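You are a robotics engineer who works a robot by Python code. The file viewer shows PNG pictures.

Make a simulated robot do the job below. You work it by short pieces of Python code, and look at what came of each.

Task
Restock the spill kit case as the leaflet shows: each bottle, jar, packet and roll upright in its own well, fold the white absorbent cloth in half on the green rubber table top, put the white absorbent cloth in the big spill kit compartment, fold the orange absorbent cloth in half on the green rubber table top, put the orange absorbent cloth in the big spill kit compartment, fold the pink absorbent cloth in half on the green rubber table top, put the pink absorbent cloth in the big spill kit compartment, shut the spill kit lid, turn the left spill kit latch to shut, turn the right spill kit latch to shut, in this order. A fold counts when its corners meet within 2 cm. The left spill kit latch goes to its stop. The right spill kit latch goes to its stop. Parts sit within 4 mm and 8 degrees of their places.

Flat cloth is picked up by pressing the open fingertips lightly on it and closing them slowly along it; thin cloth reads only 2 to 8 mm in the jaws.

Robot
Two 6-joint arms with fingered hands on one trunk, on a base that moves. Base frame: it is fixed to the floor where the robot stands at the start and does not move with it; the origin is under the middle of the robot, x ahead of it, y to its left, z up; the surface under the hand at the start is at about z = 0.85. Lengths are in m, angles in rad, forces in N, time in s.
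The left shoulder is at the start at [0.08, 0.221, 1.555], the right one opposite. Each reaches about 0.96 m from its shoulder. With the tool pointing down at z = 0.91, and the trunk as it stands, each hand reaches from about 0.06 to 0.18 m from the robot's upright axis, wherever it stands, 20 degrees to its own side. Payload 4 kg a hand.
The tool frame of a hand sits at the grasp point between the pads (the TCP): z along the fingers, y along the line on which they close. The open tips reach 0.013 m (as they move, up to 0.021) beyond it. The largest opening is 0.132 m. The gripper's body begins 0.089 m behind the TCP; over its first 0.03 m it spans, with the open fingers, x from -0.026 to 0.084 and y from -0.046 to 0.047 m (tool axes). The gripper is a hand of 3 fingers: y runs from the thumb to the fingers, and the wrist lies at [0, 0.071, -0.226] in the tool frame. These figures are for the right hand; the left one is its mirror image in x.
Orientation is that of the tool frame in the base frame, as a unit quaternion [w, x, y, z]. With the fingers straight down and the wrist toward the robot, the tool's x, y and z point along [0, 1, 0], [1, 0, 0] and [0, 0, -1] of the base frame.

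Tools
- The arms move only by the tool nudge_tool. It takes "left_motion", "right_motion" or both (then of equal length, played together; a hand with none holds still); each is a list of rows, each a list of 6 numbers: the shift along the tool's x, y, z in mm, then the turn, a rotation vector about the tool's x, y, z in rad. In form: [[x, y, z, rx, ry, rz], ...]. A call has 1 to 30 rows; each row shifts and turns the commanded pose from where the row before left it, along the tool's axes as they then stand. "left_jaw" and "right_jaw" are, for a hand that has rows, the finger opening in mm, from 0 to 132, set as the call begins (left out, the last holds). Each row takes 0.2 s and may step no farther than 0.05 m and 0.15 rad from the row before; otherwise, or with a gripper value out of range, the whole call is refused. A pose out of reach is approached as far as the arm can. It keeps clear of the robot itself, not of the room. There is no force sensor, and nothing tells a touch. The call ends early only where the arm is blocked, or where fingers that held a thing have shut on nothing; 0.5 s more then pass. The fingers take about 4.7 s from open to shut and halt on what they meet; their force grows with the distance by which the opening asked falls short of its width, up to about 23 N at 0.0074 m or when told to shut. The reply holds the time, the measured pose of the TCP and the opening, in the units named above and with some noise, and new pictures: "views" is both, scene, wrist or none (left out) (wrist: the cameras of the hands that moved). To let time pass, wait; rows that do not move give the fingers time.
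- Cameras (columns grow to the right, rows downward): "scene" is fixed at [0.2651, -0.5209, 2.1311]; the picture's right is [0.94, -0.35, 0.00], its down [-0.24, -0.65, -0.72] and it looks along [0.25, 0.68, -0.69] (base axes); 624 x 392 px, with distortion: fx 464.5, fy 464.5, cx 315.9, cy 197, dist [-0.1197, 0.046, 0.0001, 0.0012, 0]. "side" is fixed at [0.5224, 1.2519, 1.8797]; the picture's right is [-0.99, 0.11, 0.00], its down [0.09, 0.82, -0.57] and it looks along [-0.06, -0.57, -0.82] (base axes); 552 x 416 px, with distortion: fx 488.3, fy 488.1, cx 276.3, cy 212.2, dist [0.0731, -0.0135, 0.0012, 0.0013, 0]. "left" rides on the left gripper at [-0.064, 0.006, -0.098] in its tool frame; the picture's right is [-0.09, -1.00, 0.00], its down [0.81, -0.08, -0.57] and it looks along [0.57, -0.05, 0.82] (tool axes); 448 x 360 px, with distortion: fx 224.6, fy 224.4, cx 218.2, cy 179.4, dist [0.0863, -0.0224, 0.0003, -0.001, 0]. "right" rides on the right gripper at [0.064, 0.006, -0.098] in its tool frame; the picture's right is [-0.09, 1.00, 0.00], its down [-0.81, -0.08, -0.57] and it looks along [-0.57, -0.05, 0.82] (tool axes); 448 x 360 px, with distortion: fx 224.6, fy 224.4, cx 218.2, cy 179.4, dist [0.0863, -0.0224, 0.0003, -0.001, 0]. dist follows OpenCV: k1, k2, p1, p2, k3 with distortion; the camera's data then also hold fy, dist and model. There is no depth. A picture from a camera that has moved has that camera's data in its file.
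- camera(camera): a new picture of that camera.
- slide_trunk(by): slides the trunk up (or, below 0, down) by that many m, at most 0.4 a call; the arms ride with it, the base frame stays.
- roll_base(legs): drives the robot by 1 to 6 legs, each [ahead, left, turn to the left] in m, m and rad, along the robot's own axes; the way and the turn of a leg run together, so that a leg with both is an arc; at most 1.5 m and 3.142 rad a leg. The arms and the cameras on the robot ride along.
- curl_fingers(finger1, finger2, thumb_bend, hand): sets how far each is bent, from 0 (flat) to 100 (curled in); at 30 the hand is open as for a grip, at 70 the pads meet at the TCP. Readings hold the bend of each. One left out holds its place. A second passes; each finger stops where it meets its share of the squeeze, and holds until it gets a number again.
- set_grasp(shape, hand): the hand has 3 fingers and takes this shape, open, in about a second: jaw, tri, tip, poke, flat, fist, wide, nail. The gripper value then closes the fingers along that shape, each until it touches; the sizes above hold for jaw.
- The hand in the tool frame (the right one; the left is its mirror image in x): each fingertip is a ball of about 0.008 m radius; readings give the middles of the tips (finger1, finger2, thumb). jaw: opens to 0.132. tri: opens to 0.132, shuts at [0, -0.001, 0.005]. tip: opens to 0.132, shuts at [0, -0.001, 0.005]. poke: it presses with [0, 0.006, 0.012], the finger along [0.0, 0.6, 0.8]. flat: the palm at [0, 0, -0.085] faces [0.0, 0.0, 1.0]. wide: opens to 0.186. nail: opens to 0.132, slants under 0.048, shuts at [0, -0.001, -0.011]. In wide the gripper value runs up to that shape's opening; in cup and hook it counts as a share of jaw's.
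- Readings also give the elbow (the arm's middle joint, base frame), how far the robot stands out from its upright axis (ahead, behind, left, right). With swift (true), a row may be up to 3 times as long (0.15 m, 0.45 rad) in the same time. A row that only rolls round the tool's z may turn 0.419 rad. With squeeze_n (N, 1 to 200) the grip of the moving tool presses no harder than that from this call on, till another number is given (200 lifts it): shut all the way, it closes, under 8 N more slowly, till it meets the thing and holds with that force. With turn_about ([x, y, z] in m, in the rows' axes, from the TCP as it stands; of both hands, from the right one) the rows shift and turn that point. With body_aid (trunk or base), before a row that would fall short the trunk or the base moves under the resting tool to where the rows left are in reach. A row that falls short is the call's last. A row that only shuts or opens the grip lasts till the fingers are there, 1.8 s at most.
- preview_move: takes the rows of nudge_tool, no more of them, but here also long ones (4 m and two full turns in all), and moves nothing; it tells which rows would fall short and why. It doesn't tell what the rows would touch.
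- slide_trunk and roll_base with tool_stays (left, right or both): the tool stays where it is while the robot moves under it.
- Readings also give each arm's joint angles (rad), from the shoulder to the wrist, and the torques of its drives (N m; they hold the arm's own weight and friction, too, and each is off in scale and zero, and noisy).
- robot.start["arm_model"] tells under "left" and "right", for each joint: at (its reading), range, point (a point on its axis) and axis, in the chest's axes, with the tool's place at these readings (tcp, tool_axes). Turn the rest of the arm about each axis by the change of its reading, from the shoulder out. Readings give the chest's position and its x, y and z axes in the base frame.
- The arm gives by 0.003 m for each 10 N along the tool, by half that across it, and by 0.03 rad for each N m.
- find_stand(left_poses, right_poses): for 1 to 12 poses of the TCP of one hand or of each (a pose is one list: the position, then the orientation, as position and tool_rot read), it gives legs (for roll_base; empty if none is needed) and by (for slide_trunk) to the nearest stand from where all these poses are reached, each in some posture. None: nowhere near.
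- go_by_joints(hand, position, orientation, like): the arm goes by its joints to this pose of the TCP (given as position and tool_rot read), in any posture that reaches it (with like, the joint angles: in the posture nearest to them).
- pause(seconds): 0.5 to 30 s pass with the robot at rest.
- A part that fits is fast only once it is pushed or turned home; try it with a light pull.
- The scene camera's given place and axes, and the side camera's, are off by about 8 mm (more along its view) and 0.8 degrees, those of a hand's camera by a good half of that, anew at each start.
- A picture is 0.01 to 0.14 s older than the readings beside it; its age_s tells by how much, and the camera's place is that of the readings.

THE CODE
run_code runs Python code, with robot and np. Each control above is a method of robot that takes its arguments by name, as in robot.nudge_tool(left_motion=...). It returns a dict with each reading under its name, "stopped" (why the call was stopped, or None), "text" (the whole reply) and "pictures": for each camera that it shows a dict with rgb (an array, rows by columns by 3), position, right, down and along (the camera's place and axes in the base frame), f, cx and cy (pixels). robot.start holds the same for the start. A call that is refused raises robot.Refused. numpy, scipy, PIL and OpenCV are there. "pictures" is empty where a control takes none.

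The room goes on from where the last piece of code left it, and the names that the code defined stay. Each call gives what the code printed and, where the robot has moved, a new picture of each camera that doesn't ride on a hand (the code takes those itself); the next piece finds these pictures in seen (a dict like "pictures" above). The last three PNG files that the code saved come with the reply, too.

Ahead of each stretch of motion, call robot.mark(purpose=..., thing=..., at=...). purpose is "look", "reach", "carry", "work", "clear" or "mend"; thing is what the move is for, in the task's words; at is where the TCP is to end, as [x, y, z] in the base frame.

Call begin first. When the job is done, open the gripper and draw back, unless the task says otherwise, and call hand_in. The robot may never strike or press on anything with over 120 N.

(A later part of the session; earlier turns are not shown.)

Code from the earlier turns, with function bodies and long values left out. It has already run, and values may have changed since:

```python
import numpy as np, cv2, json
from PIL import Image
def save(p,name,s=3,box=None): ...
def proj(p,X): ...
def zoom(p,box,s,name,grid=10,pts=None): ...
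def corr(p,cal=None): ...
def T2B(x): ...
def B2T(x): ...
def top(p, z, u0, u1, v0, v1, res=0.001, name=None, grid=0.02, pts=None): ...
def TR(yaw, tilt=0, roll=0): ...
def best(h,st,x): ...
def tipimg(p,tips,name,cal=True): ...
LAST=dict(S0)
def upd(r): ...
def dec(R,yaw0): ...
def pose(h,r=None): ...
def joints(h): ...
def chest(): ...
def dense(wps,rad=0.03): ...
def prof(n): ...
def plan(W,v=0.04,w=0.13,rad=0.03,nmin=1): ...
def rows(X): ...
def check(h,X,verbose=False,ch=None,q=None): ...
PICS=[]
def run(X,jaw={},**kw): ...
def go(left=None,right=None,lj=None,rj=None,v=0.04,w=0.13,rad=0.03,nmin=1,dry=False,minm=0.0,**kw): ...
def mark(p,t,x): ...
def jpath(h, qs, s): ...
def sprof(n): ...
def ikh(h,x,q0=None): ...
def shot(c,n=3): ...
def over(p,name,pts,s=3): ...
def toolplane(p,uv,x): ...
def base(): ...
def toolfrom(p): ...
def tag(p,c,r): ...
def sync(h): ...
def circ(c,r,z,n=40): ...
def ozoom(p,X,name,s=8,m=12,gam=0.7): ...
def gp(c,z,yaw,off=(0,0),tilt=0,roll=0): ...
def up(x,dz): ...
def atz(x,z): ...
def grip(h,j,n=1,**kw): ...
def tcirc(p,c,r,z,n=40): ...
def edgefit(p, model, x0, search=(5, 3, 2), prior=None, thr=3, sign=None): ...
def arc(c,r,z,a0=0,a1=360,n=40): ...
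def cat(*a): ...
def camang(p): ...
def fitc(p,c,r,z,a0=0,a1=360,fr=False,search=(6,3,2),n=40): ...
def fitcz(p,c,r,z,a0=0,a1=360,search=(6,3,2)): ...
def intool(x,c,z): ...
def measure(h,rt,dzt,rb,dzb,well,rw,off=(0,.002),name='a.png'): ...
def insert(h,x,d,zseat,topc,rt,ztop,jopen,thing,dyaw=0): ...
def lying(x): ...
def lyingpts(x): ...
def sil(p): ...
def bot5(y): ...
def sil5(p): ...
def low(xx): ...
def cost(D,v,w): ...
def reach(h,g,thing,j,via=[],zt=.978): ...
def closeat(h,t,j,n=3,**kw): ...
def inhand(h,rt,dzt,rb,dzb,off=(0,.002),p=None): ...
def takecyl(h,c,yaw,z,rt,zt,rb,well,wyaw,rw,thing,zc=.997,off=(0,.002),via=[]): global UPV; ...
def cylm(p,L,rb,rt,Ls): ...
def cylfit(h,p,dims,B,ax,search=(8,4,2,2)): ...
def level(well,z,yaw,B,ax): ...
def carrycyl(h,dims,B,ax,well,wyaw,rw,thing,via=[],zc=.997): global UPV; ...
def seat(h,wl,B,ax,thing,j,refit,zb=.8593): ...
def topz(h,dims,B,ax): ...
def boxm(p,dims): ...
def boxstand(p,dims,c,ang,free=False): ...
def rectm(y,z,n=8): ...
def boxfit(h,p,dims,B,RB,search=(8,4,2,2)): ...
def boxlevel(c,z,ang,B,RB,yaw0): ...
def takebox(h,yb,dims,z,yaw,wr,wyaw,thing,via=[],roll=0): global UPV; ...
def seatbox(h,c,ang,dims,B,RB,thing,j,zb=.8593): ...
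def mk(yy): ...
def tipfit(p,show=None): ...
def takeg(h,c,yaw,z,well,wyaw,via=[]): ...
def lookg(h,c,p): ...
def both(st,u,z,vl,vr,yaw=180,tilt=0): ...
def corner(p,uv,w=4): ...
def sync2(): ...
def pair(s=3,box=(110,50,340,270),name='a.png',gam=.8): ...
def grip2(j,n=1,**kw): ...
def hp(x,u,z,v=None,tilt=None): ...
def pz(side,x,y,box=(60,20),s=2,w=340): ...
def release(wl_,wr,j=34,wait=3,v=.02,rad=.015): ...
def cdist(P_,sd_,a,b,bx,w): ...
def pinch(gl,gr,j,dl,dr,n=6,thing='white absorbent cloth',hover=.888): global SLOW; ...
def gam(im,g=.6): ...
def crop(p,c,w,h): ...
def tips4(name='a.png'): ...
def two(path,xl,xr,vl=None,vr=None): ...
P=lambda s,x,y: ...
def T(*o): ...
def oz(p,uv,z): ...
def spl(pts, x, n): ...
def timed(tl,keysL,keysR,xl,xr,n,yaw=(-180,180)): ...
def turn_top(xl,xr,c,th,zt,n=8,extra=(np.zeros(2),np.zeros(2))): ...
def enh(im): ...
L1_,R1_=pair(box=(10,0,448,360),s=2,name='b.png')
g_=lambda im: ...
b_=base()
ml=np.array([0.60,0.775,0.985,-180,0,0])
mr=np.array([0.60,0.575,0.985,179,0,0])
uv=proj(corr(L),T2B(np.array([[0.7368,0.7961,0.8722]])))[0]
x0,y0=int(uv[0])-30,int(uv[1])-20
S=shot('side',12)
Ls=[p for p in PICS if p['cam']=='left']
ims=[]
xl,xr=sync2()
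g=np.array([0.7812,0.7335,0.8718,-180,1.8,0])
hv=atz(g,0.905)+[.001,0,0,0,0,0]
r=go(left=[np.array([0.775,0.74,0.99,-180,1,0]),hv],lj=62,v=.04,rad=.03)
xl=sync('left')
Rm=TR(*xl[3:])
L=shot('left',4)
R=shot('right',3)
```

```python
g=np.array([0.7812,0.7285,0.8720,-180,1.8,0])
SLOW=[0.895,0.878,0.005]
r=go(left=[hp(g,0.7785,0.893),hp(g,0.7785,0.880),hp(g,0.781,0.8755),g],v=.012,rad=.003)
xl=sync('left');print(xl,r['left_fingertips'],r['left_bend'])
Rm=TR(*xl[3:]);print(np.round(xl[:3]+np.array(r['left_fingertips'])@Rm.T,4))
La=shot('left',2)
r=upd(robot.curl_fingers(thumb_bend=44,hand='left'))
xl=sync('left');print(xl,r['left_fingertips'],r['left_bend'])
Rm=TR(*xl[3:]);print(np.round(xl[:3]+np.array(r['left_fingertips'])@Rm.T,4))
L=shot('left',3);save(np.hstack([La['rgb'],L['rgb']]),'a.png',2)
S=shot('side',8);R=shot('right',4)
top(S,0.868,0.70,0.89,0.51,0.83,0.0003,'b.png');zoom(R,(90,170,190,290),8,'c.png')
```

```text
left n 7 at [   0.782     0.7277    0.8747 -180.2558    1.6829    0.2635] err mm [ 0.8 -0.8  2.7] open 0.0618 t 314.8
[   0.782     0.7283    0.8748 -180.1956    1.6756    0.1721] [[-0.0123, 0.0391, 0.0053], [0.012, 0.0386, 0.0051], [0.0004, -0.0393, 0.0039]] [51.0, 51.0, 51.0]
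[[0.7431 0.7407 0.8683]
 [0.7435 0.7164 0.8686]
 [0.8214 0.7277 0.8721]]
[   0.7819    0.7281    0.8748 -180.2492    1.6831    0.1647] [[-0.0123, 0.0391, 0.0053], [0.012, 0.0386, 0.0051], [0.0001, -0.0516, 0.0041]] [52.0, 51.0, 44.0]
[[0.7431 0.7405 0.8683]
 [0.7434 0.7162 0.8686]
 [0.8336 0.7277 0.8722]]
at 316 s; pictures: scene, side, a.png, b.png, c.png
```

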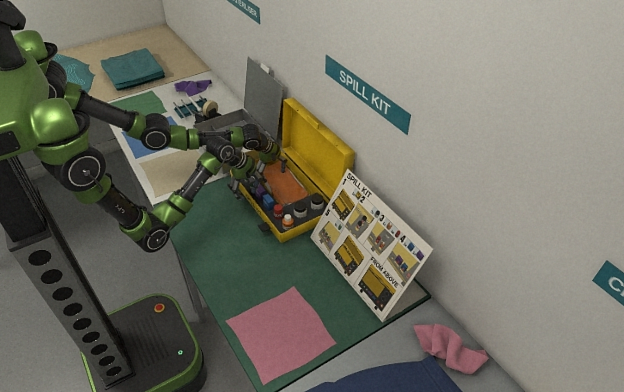

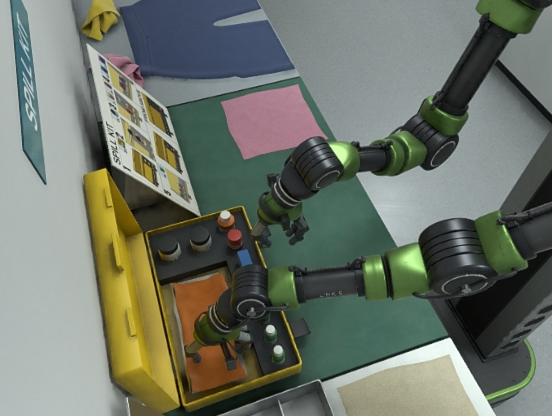

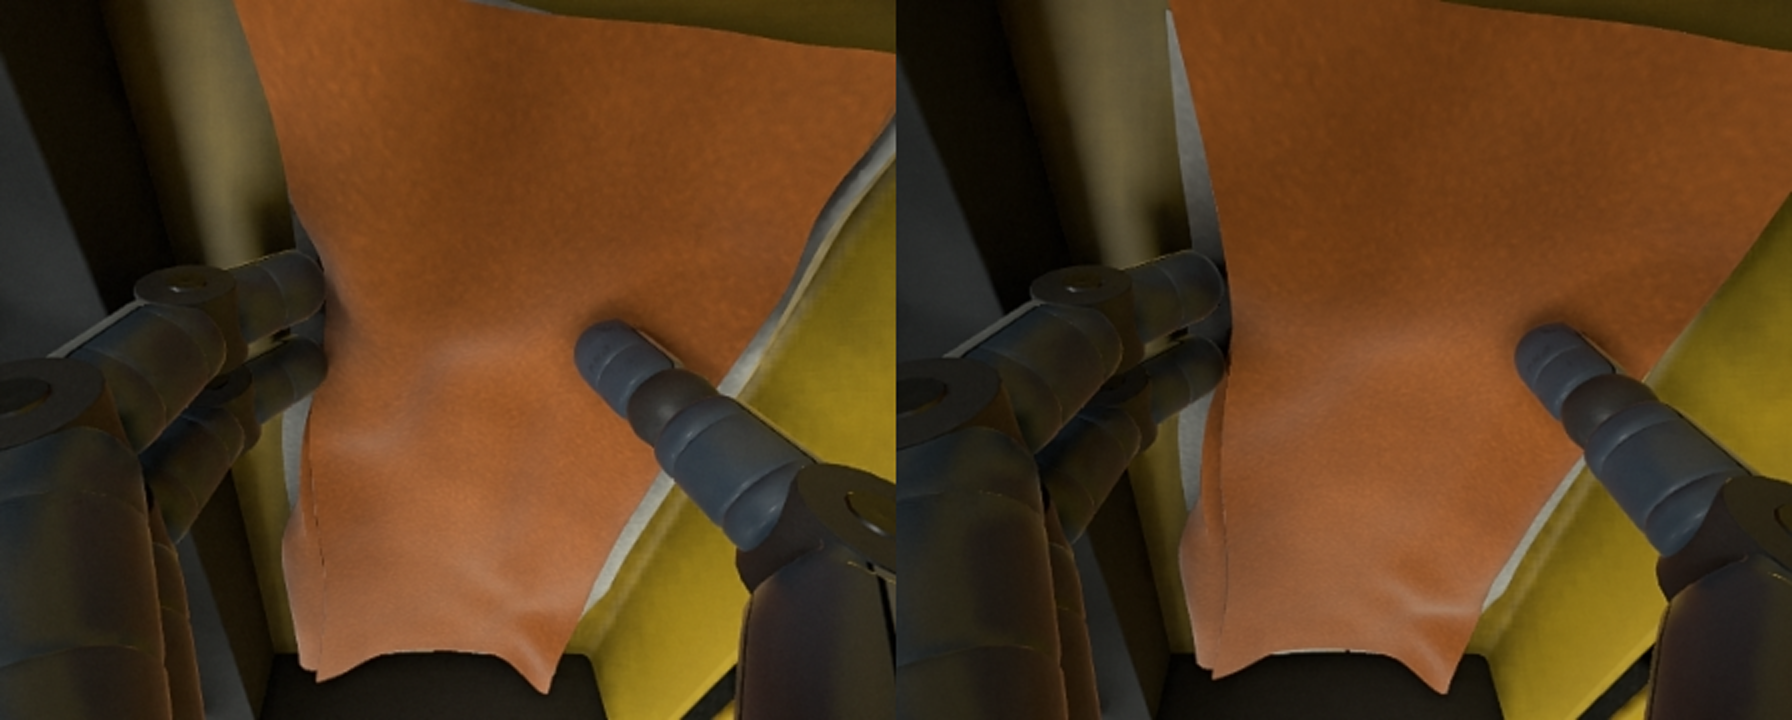

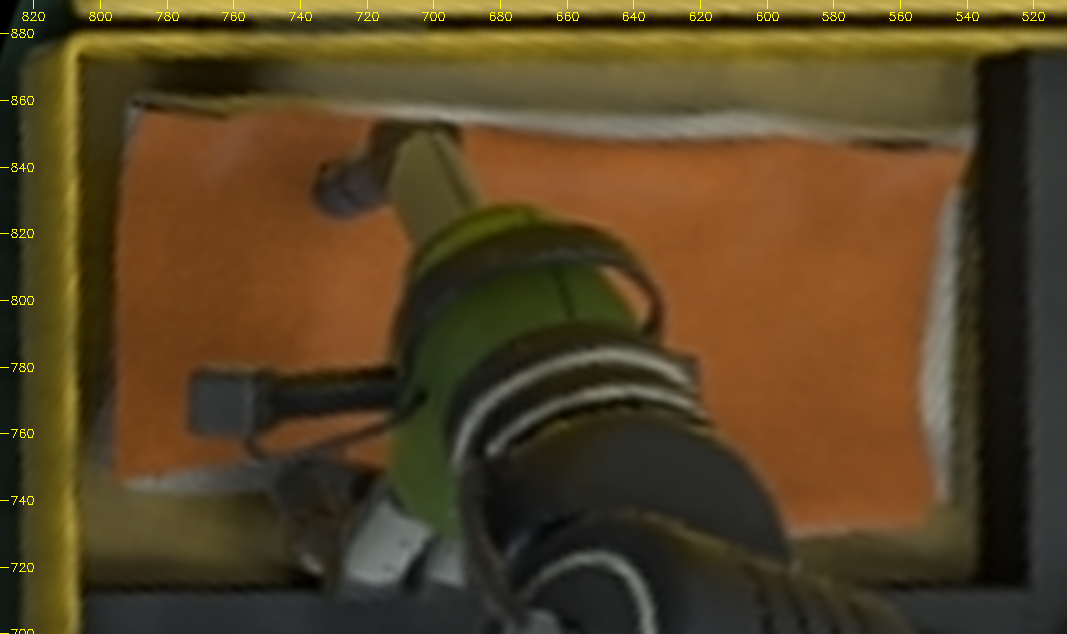

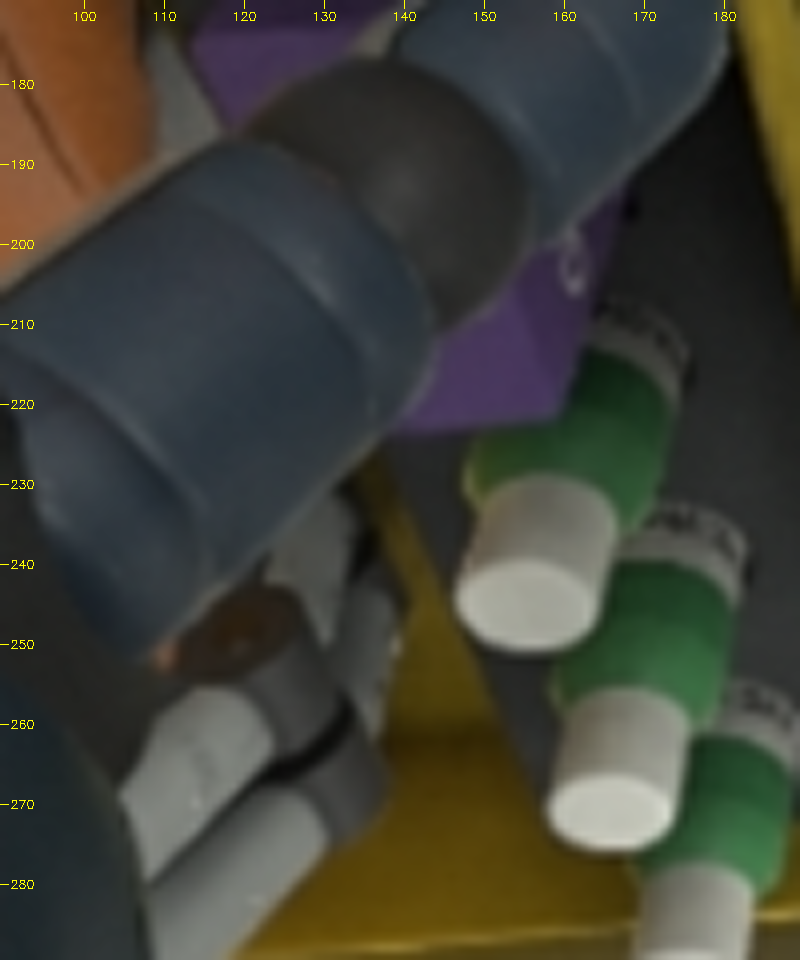

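```python
r=upd(robot.curl_fingers(thumb_bend=41,hand='left'))
xl=sync('left')
SLOW=[0.90,0.878,0.006]
mark('clear','orange absorbent cloth',ml)
ml=np.array([0.60,0.775,0.985,-180,0,0])
r=go(left=[xl+[-.001,0,.03,0,0,0],np.array([0.765,0.745,0.99,-180,0,0]),ml],v=.04,rad=.025)
L=shot('left',6);S=shot('side',10)
uv=proj(corr(L),T2B(np.array([[0.7368,0.7961,0.8722]])))[0];print(uv)
x0,y0=int(uv[0])-30,int(uv[1])-20
save(g_(L['rgb'][y0:y0+60,x0:x0+70]),'a.png',16)
ims=[]
for p,z in ((L,0.863),(S,0.868)):
    top(p,z,0.715,0.80,0.54,0.82,0.0002,'c.png',grid=.01);ims.append(g_(np.array(Image.open('c.png'))))
Image.fromarray(np.vstack(ims)).save('b.png');top(S,0.868,0.70,0.89,0.51,0.83,0.0003,'c.png');
```

```text
left n 10 at [   0.599     0.7741    0.9813 -179.9374    0.322     0.0357] err mm [-1.  -0.9 -3.7] open 0.081 t 319.7
[390.6019  92.412 ]
at 320 s; pictures: scene, side, a.png, b.png, c.png
```

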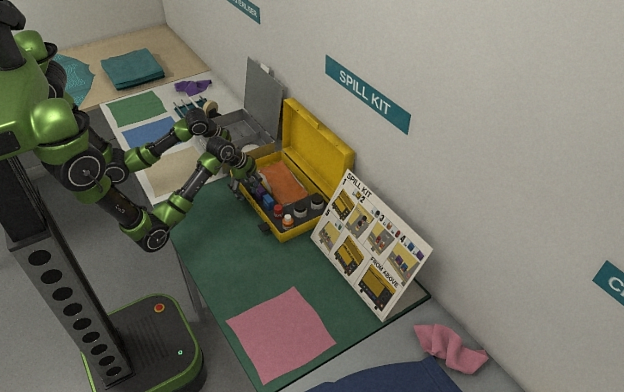

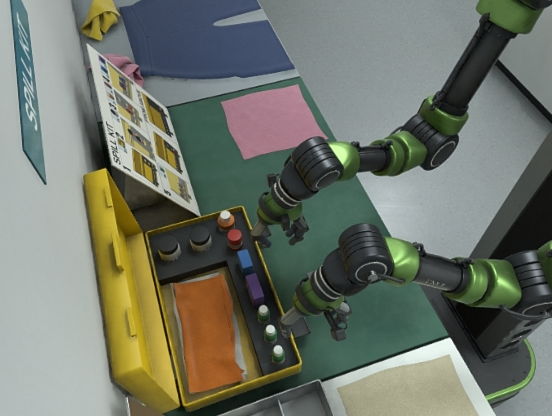

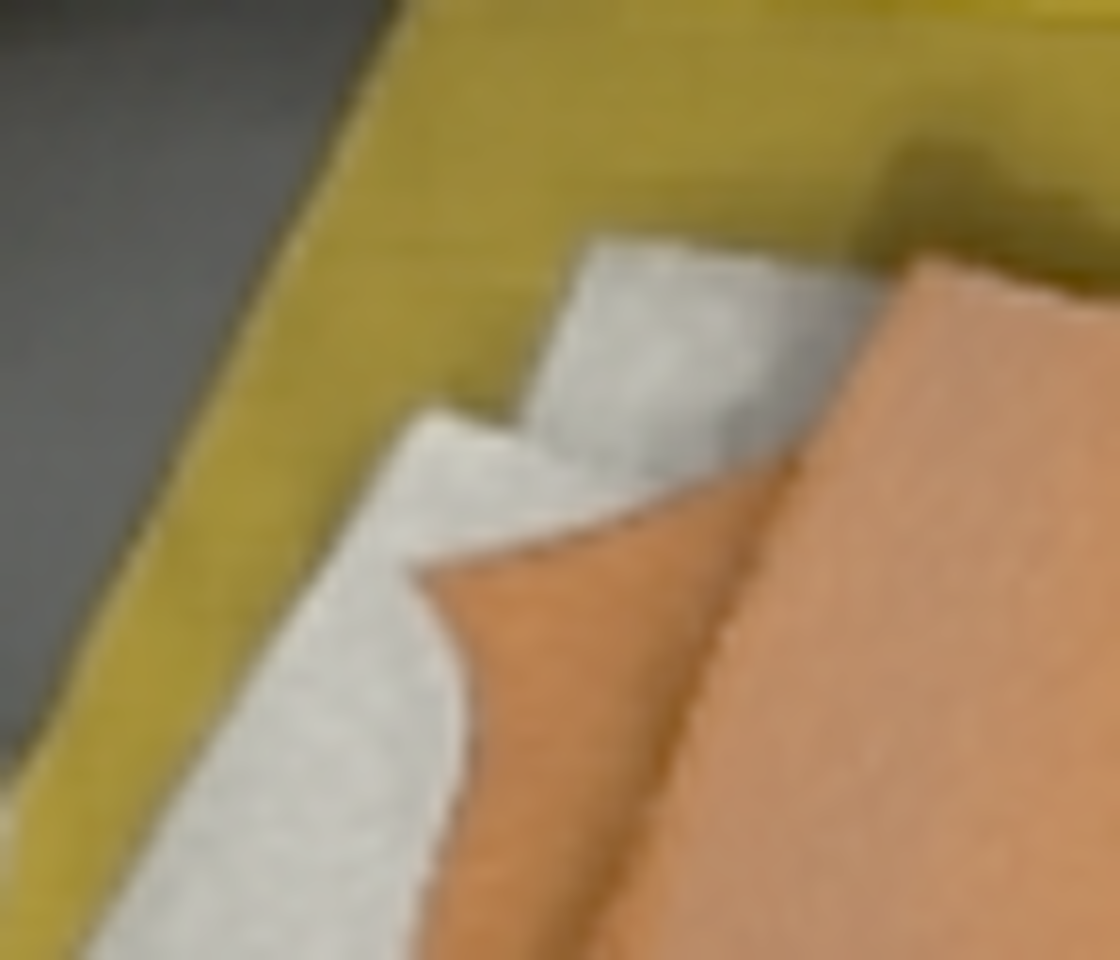

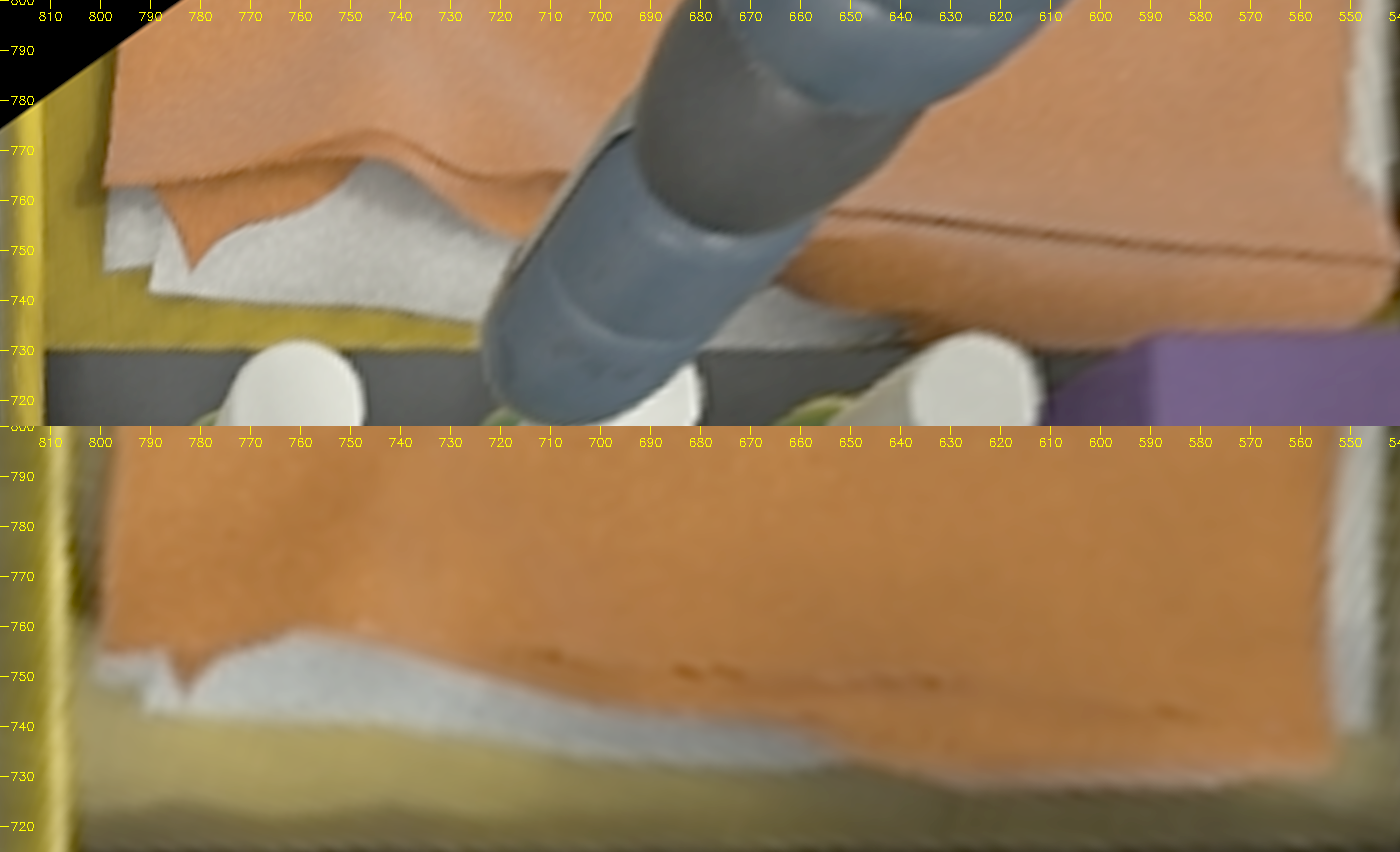

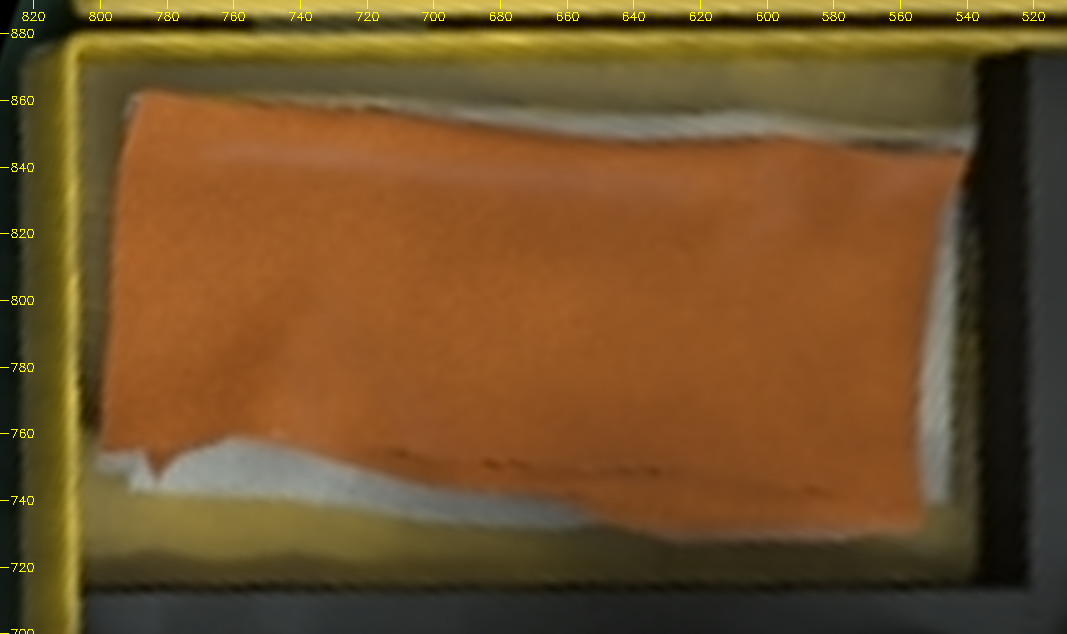

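```python
print('top',T((L,(x0+918/16-.5,y0+255/16-.5)),(S,proj(corr(S),T2B(np.array([[.7545,.8005,.868]])))[0])),'bot',oz(L,(x0+410/16-.5,y0+570/16-.5),.863))
gl=np.array([0.7735,0.769,0.8797,-180,14,0]);gr=np.array([0.791,0.5582,0.8752,180,8,0])
mark('mend','orange absorbent cloth',gl)
r=upd(robot.curl_fingers(finger1=60,finger2=82,thumb_bend=60,hand='left'));print(r['left_fingertips'])
r=upd(robot.curl_fingers(finger2=82,hand='right'));print(r['right_fingertips'])
xl,xr=sync2();SLOW=[0.93,0.90,0.012]
hl=atz(gl,0.908)+[-.002,0,0,0,0,0];hr=atz(gr,0.906)
r=go(left=[hp(hl,0.765,0.99,tilt=8),hl],right=[hp(hr,0.78,0.99,tilt=5)+[0,.004,0,-1,0,0],hr],v=.04,rad=.035)
xl,xr=sync2();print(xl,xr)
for h,x in(('left',xl),('right',xr)):print(np.round(x[:3]+np.array(r[h+'_fingertips'])@TR(*x[3:]).T,4))
L,R=pair(box=(10,0,448,360),s=2)
top(L,0.863,0.72,0.80,0.72,0.82,0.00012,'b.png',grid=.01);top(R,0.861,0.72,0.80,0.52,0.62,0.00012,'c.png',grid=.01);
```

```text
top (array([0.7547, 0.8016, 0.8727]), [0.3, 0.3]) bot [0.7458 0.7819 0.863 ]
[[-0.0124, 0.025, 0.005], [0.0124, -0.0098, -0.011], [-0.0002, -0.0256, 0.0051]]
[[0.0123, 0.0263, 0.0059], [-0.0121, -0.0099, -0.0123], [0.0003, -0.027, 0.0059]]
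left n 9 at [   0.7717    0.7691    0.9076 -179.8422   13.5576    0.0452] err mm [ 0.2  0.1 -0.4] open 0.0368 t 324.9
right n 9 at [  0.7923   0.5576   0.906  179.7002   7.9692   0.2067] err mm [ 1.3 -0.6  0. ] open 0.039 t 324.9
[   0.7718    0.7696    0.9076 -179.9282   13.6022   -0.0613] [  0.791    0.5581   0.906  179.8028   7.9536  -0.0183]
[[0.7486 0.782  0.8969]
 [0.7799 0.7584 0.9209]
 [0.7979 0.7699 0.9087]]
[[0.7658 0.5459 0.8965]
 [0.7992 0.5702 0.9196]
 [0.8186 0.5577 0.9039]]
at 325 s; pictures: scene, side, a.png, b.png, c.png
```

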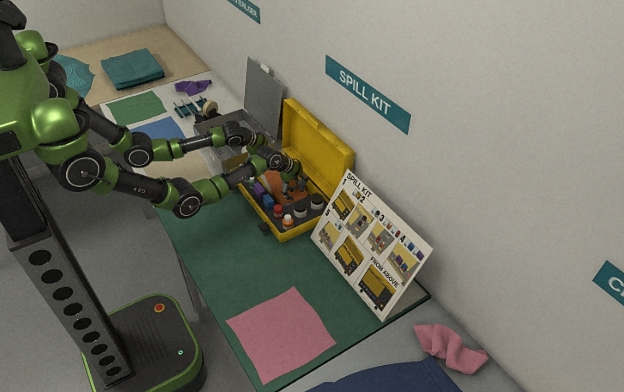

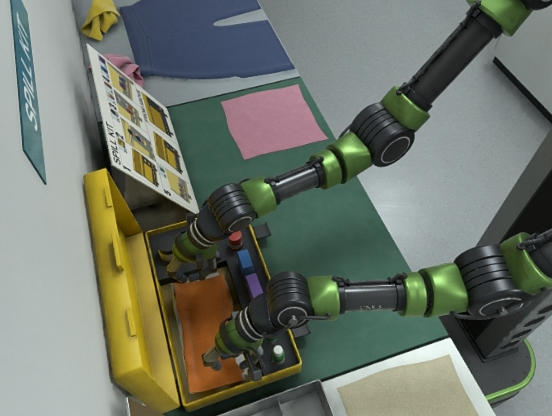

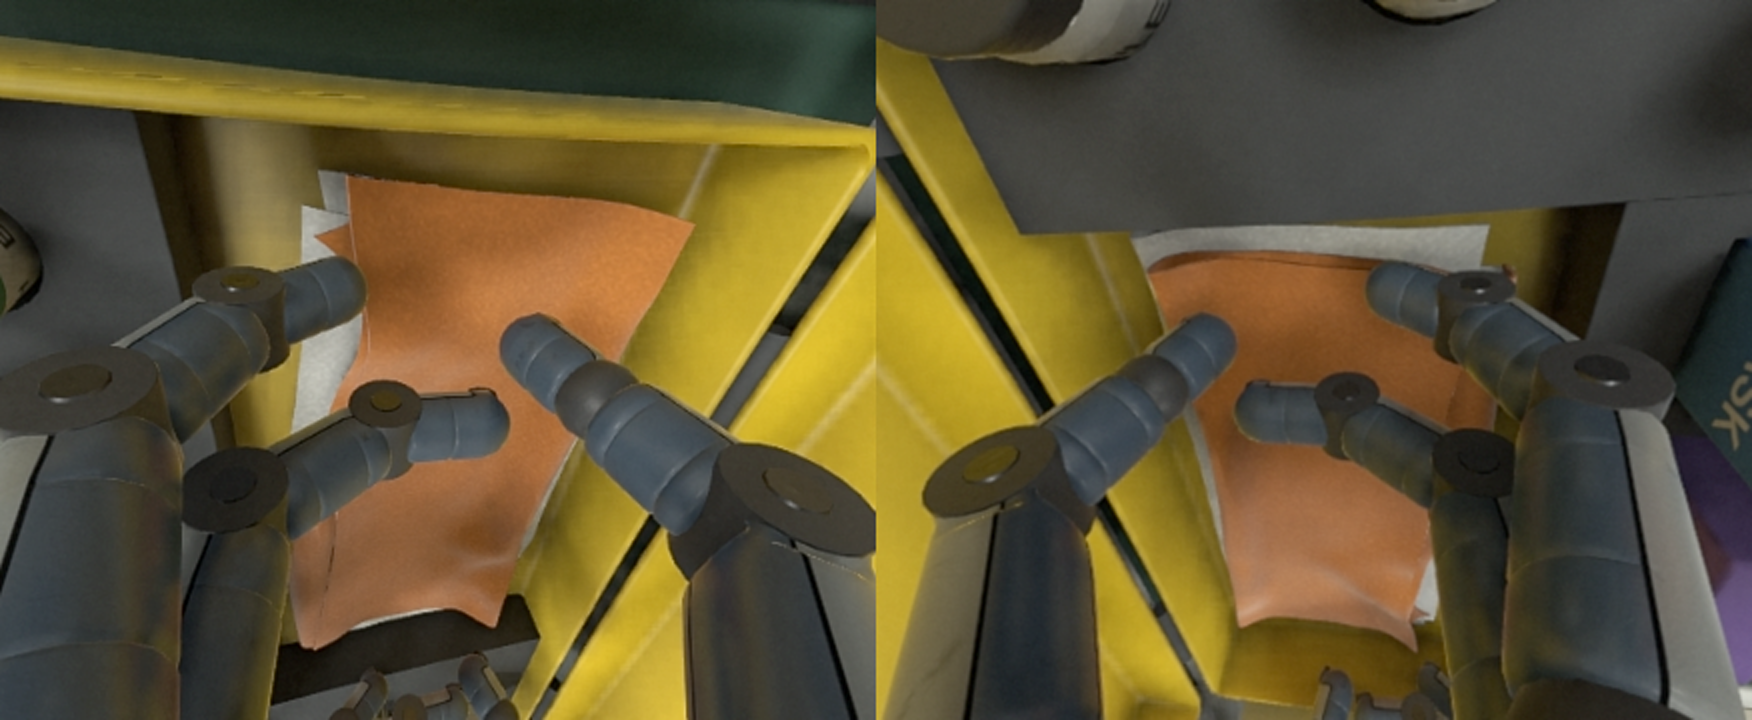

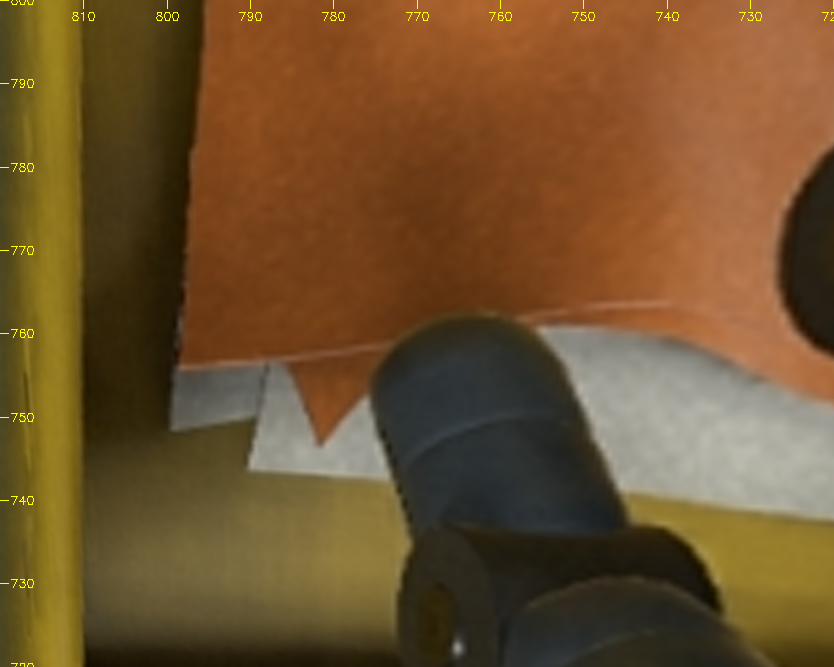

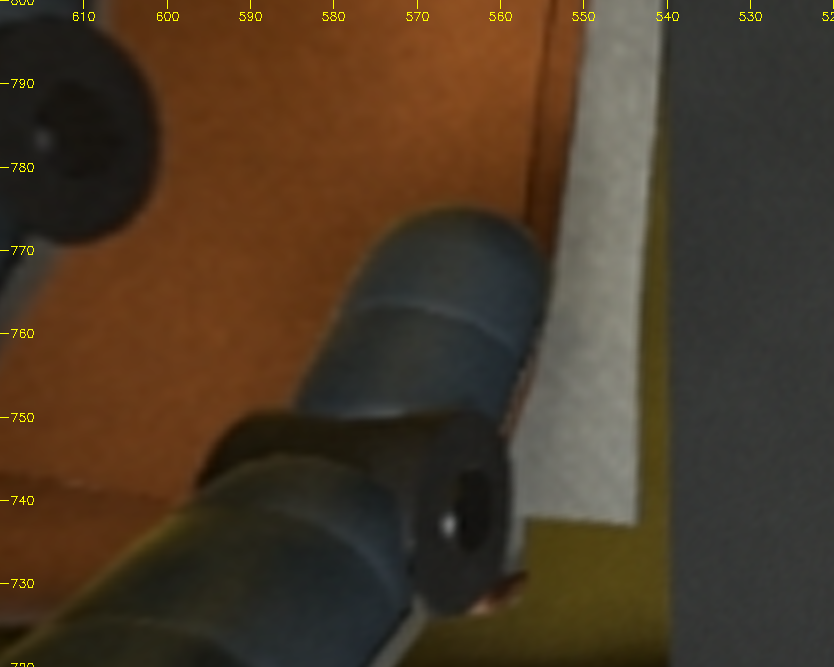

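```python
gl=np.array([0.7748,0.7676,0.8800,-180,13.6,0]);gr=np.array([0.791,0.5597,0.8760,180,8,0])
SLOW=[0.897,0.884,0.005]
r=go(left=[hp(gl,0.7715,0.895),hp(gl,0.7715,0.8845),hp(gl,0.7745,0.8825),gl],right=[atz(gr,0.893),gr],v=.012,rad=.002)
xl,xr=sync2();print(xl,xr)
for h,x in(('left',xl),('right',xr)):print(np.round(x[:3]+np.array(r[h+'_fingertips'])@TR(*x[3:]).T,4))
La=shot('left',2);Ra=shot('right',2)
dz=min(0,max(-.002,gl[2]-xl[2]))
Xl=[xl]+[xl+np.array([.003*s,.012*s,dz,0,0,0]) for s in (.1,.35,.65,.9,1)]
r=run({'left':np.array(Xl)})
xl,xr=sync2();print(xl,xr)
print(np.round(xl[:3]+np.array(r['left_fingertips'])@TR(*xl[3:]).T,4))
L=shot('left',3);R=shot('right',4)
save(np.hstack([La['rgb'][60:260,80:300],L['rgb'][60:260,80:300]]),'a.png',4)
save(g_(np.hstack([Ra['rgb'][280:360,230:330],R['rgb'][280:360,230:330]])[::-1]),'b.png',8)
```

```text
left n 6 at [   0.7742    0.7673    0.8805 -179.8422   13.5576    0.0452] err mm [-0.6 -0.3  0.5] open 0.0362 t 326.5
right n 6 at [  0.7922   0.5589   0.8776 180.1804   7.8933   0.1503] err mm [ 1.2 -0.8  1.6] open 0.0384 t 326.5
[   0.7745    0.7677    0.8806 -179.9377   13.5846   -0.0957] [  0.7909   0.5595   0.8778 180.3223   7.8972  -0.0093]
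[[0.7528 0.7795 0.8696]
 [0.7826 0.7565 0.8938]
 [0.8006 0.768  0.8816]]
[[0.7669 0.5475 0.8696]
 [0.799  0.5716 0.8913]
 [0.8185 0.5593 0.8756]]
left n 5 at [   0.7776    0.779     0.8799 -179.8062   13.9303    0.3382] err mm [ 0.1 -0.7 -0.1] open 0.0355 t 327.8
[   0.7778    0.7795    0.8799 -179.827    13.8621    0.1768] [  0.7914   0.5595   0.8775 180.2906   7.8445  -0.0294]
[[0.7569 0.7921 0.8693]
 [0.7859 0.7683 0.8933]
 [0.8039 0.7798 0.8811]]
at 328 s; pictures: scene, side, a.png, b.png
```

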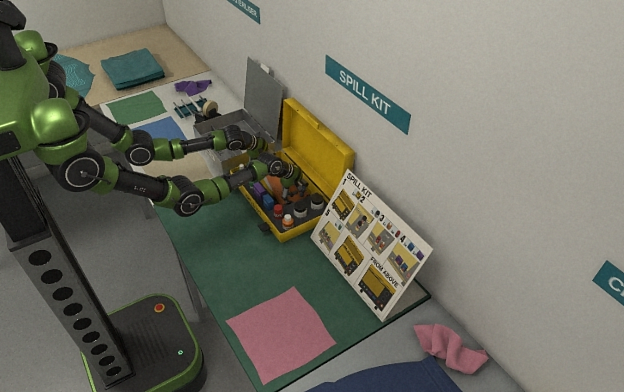

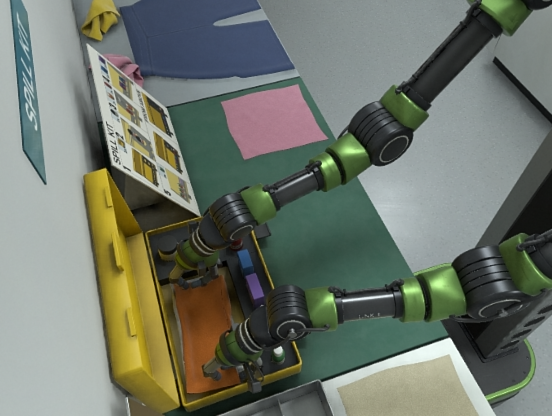

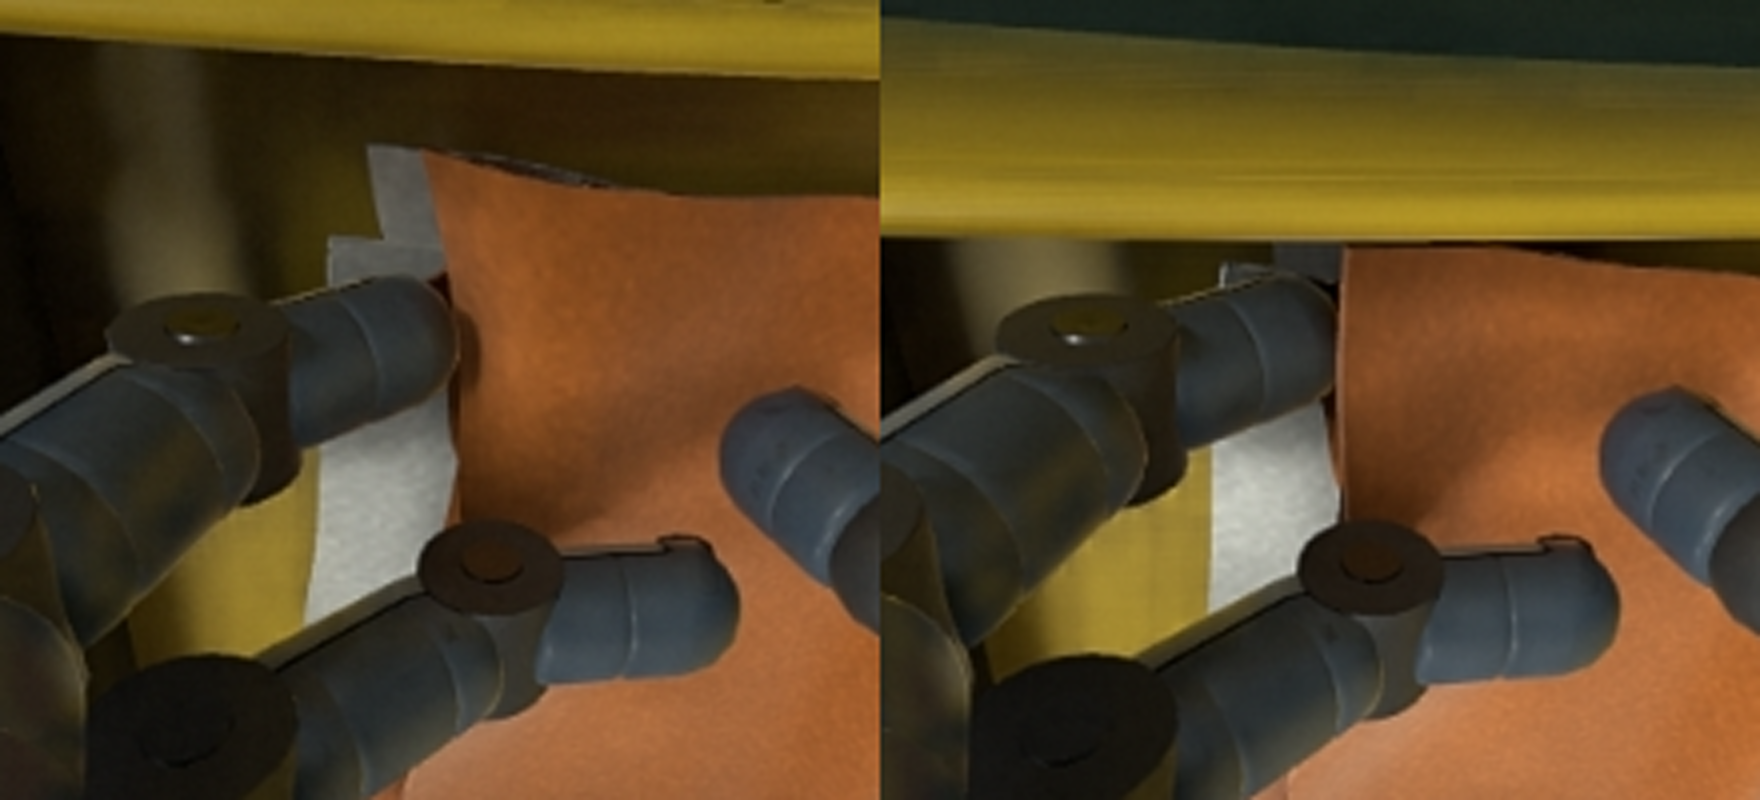

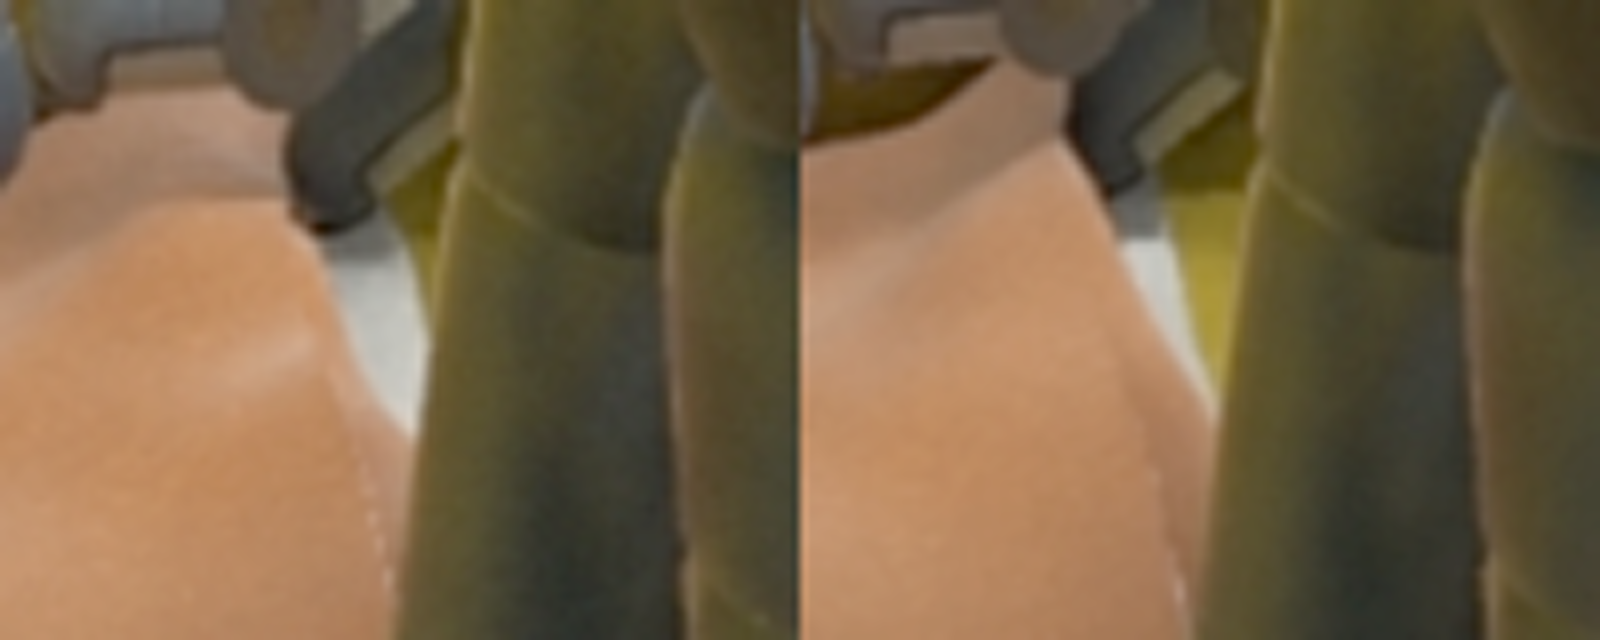

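```python
SLOW=[0.90,0.882,0.005]
el=np.array([0.765,0.772,0.955,-180,4,0]);er=np.array([0.775,0.568,0.955,179,3,0])
mark('clear','orange absorbent cloth',el)
r=go(left=[xl+[-.001,0,.004,0,0,0],xl+[-.003,-.001,.008,0,-1,0],xl+[-.004,-.002,.03,0,-3,0],el],right=[atz(xr,0.905),er],v=.025,rad=.004)
xl,xr=sync2()
L,R=pair(box=(10,0,448,360),s=2)
top(L,0.863,0.72,0.80,0.72,0.82,0.00012,'b.png',grid=.01);top(R,0.866,0.72,0.80,0.52,0.62,0.00012,'c.png',grid=.01);
```

```text
left n 7 at [   0.7652    0.7712    0.9546 -180.1713    4.2421   -0.0272] err mm [ 0.2 -0.8 -0.4] open 0.0362 t 329.7
right n 7 at [  0.7754   0.5682   0.9536 178.694    3.3866   0.335 ] err mm [ 0.4  0.2 -1.4] open 0.0387 t 329.7
at 330 s; pictures: scene, side, a.png, b.png, c.png
```

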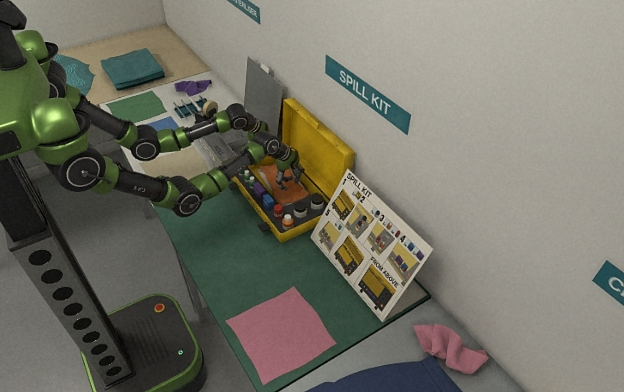

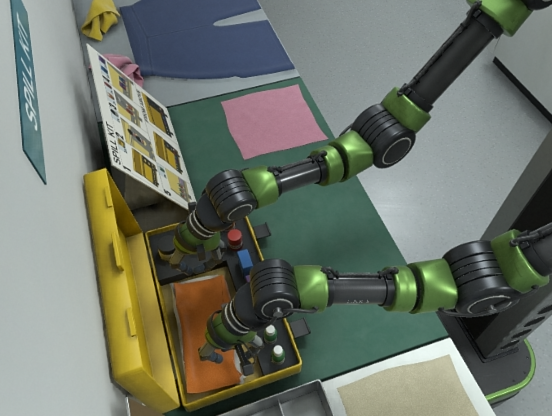

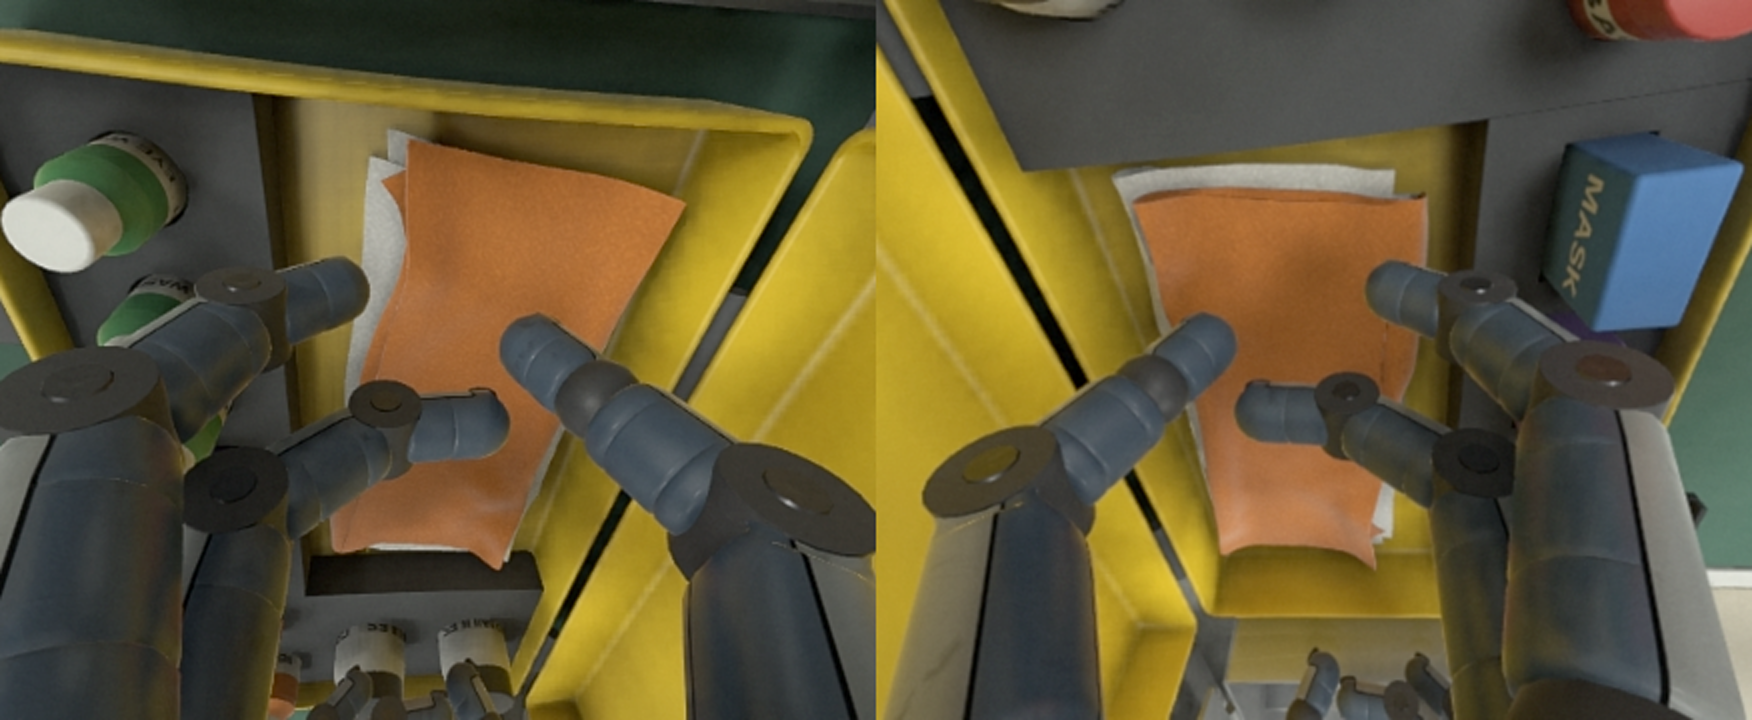

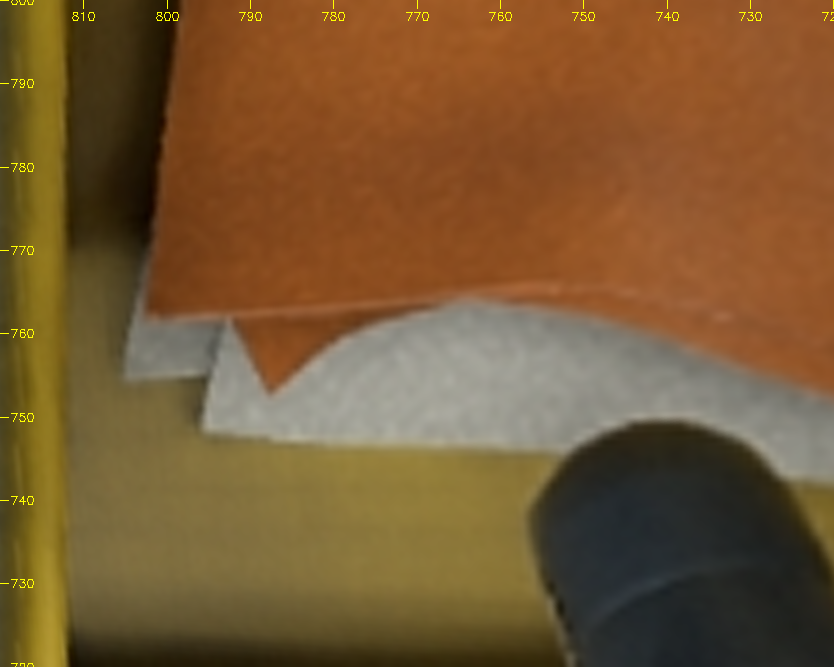

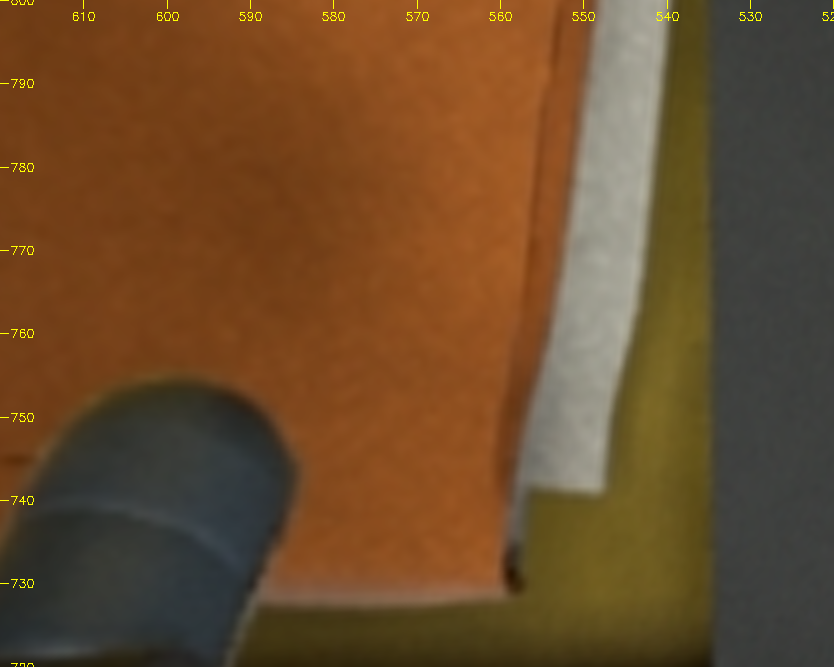

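```python
L=shot('left',6);R=shot('right',6);S=shot('side',8)
print('o L top',T((L,P('L',409,139)),(R,P('R',1377,570))))
print('o L bot',T((L,P('L',382,181)),(R,P('R',1385,531))),oz(L,P('L',382,181),.863))
print('w L top',oz(L,P('L',369,157),.860),'w L bot',oz(L,P('L',387,129),.859))
save(g_(L['rgb'][55:125,180:250]),'a.png',14)
save(g_(R['rgb'][240:300,225:280][::-1]),'b.png',16)
save(g_(np.hstack([R['rgb'][75:125,240:290],L['rgb'][240:290,165:215]])),'c.png',16)
print(LAST['clock'])
```

```text
o L top (array([0.759 , 0.8054, 0.8799]), [2.1, 2.1])
o L bot (array([0.7514, 0.7875, 0.8624]), [1.7, 1.7]) [0.753  0.7877 0.863 ]
w L top [0.7479 0.795  0.86  ] w L bot [0.7543 0.8046 0.859 ]
329.7
at 330 s; pictures: a.png, b.png, c.png
```

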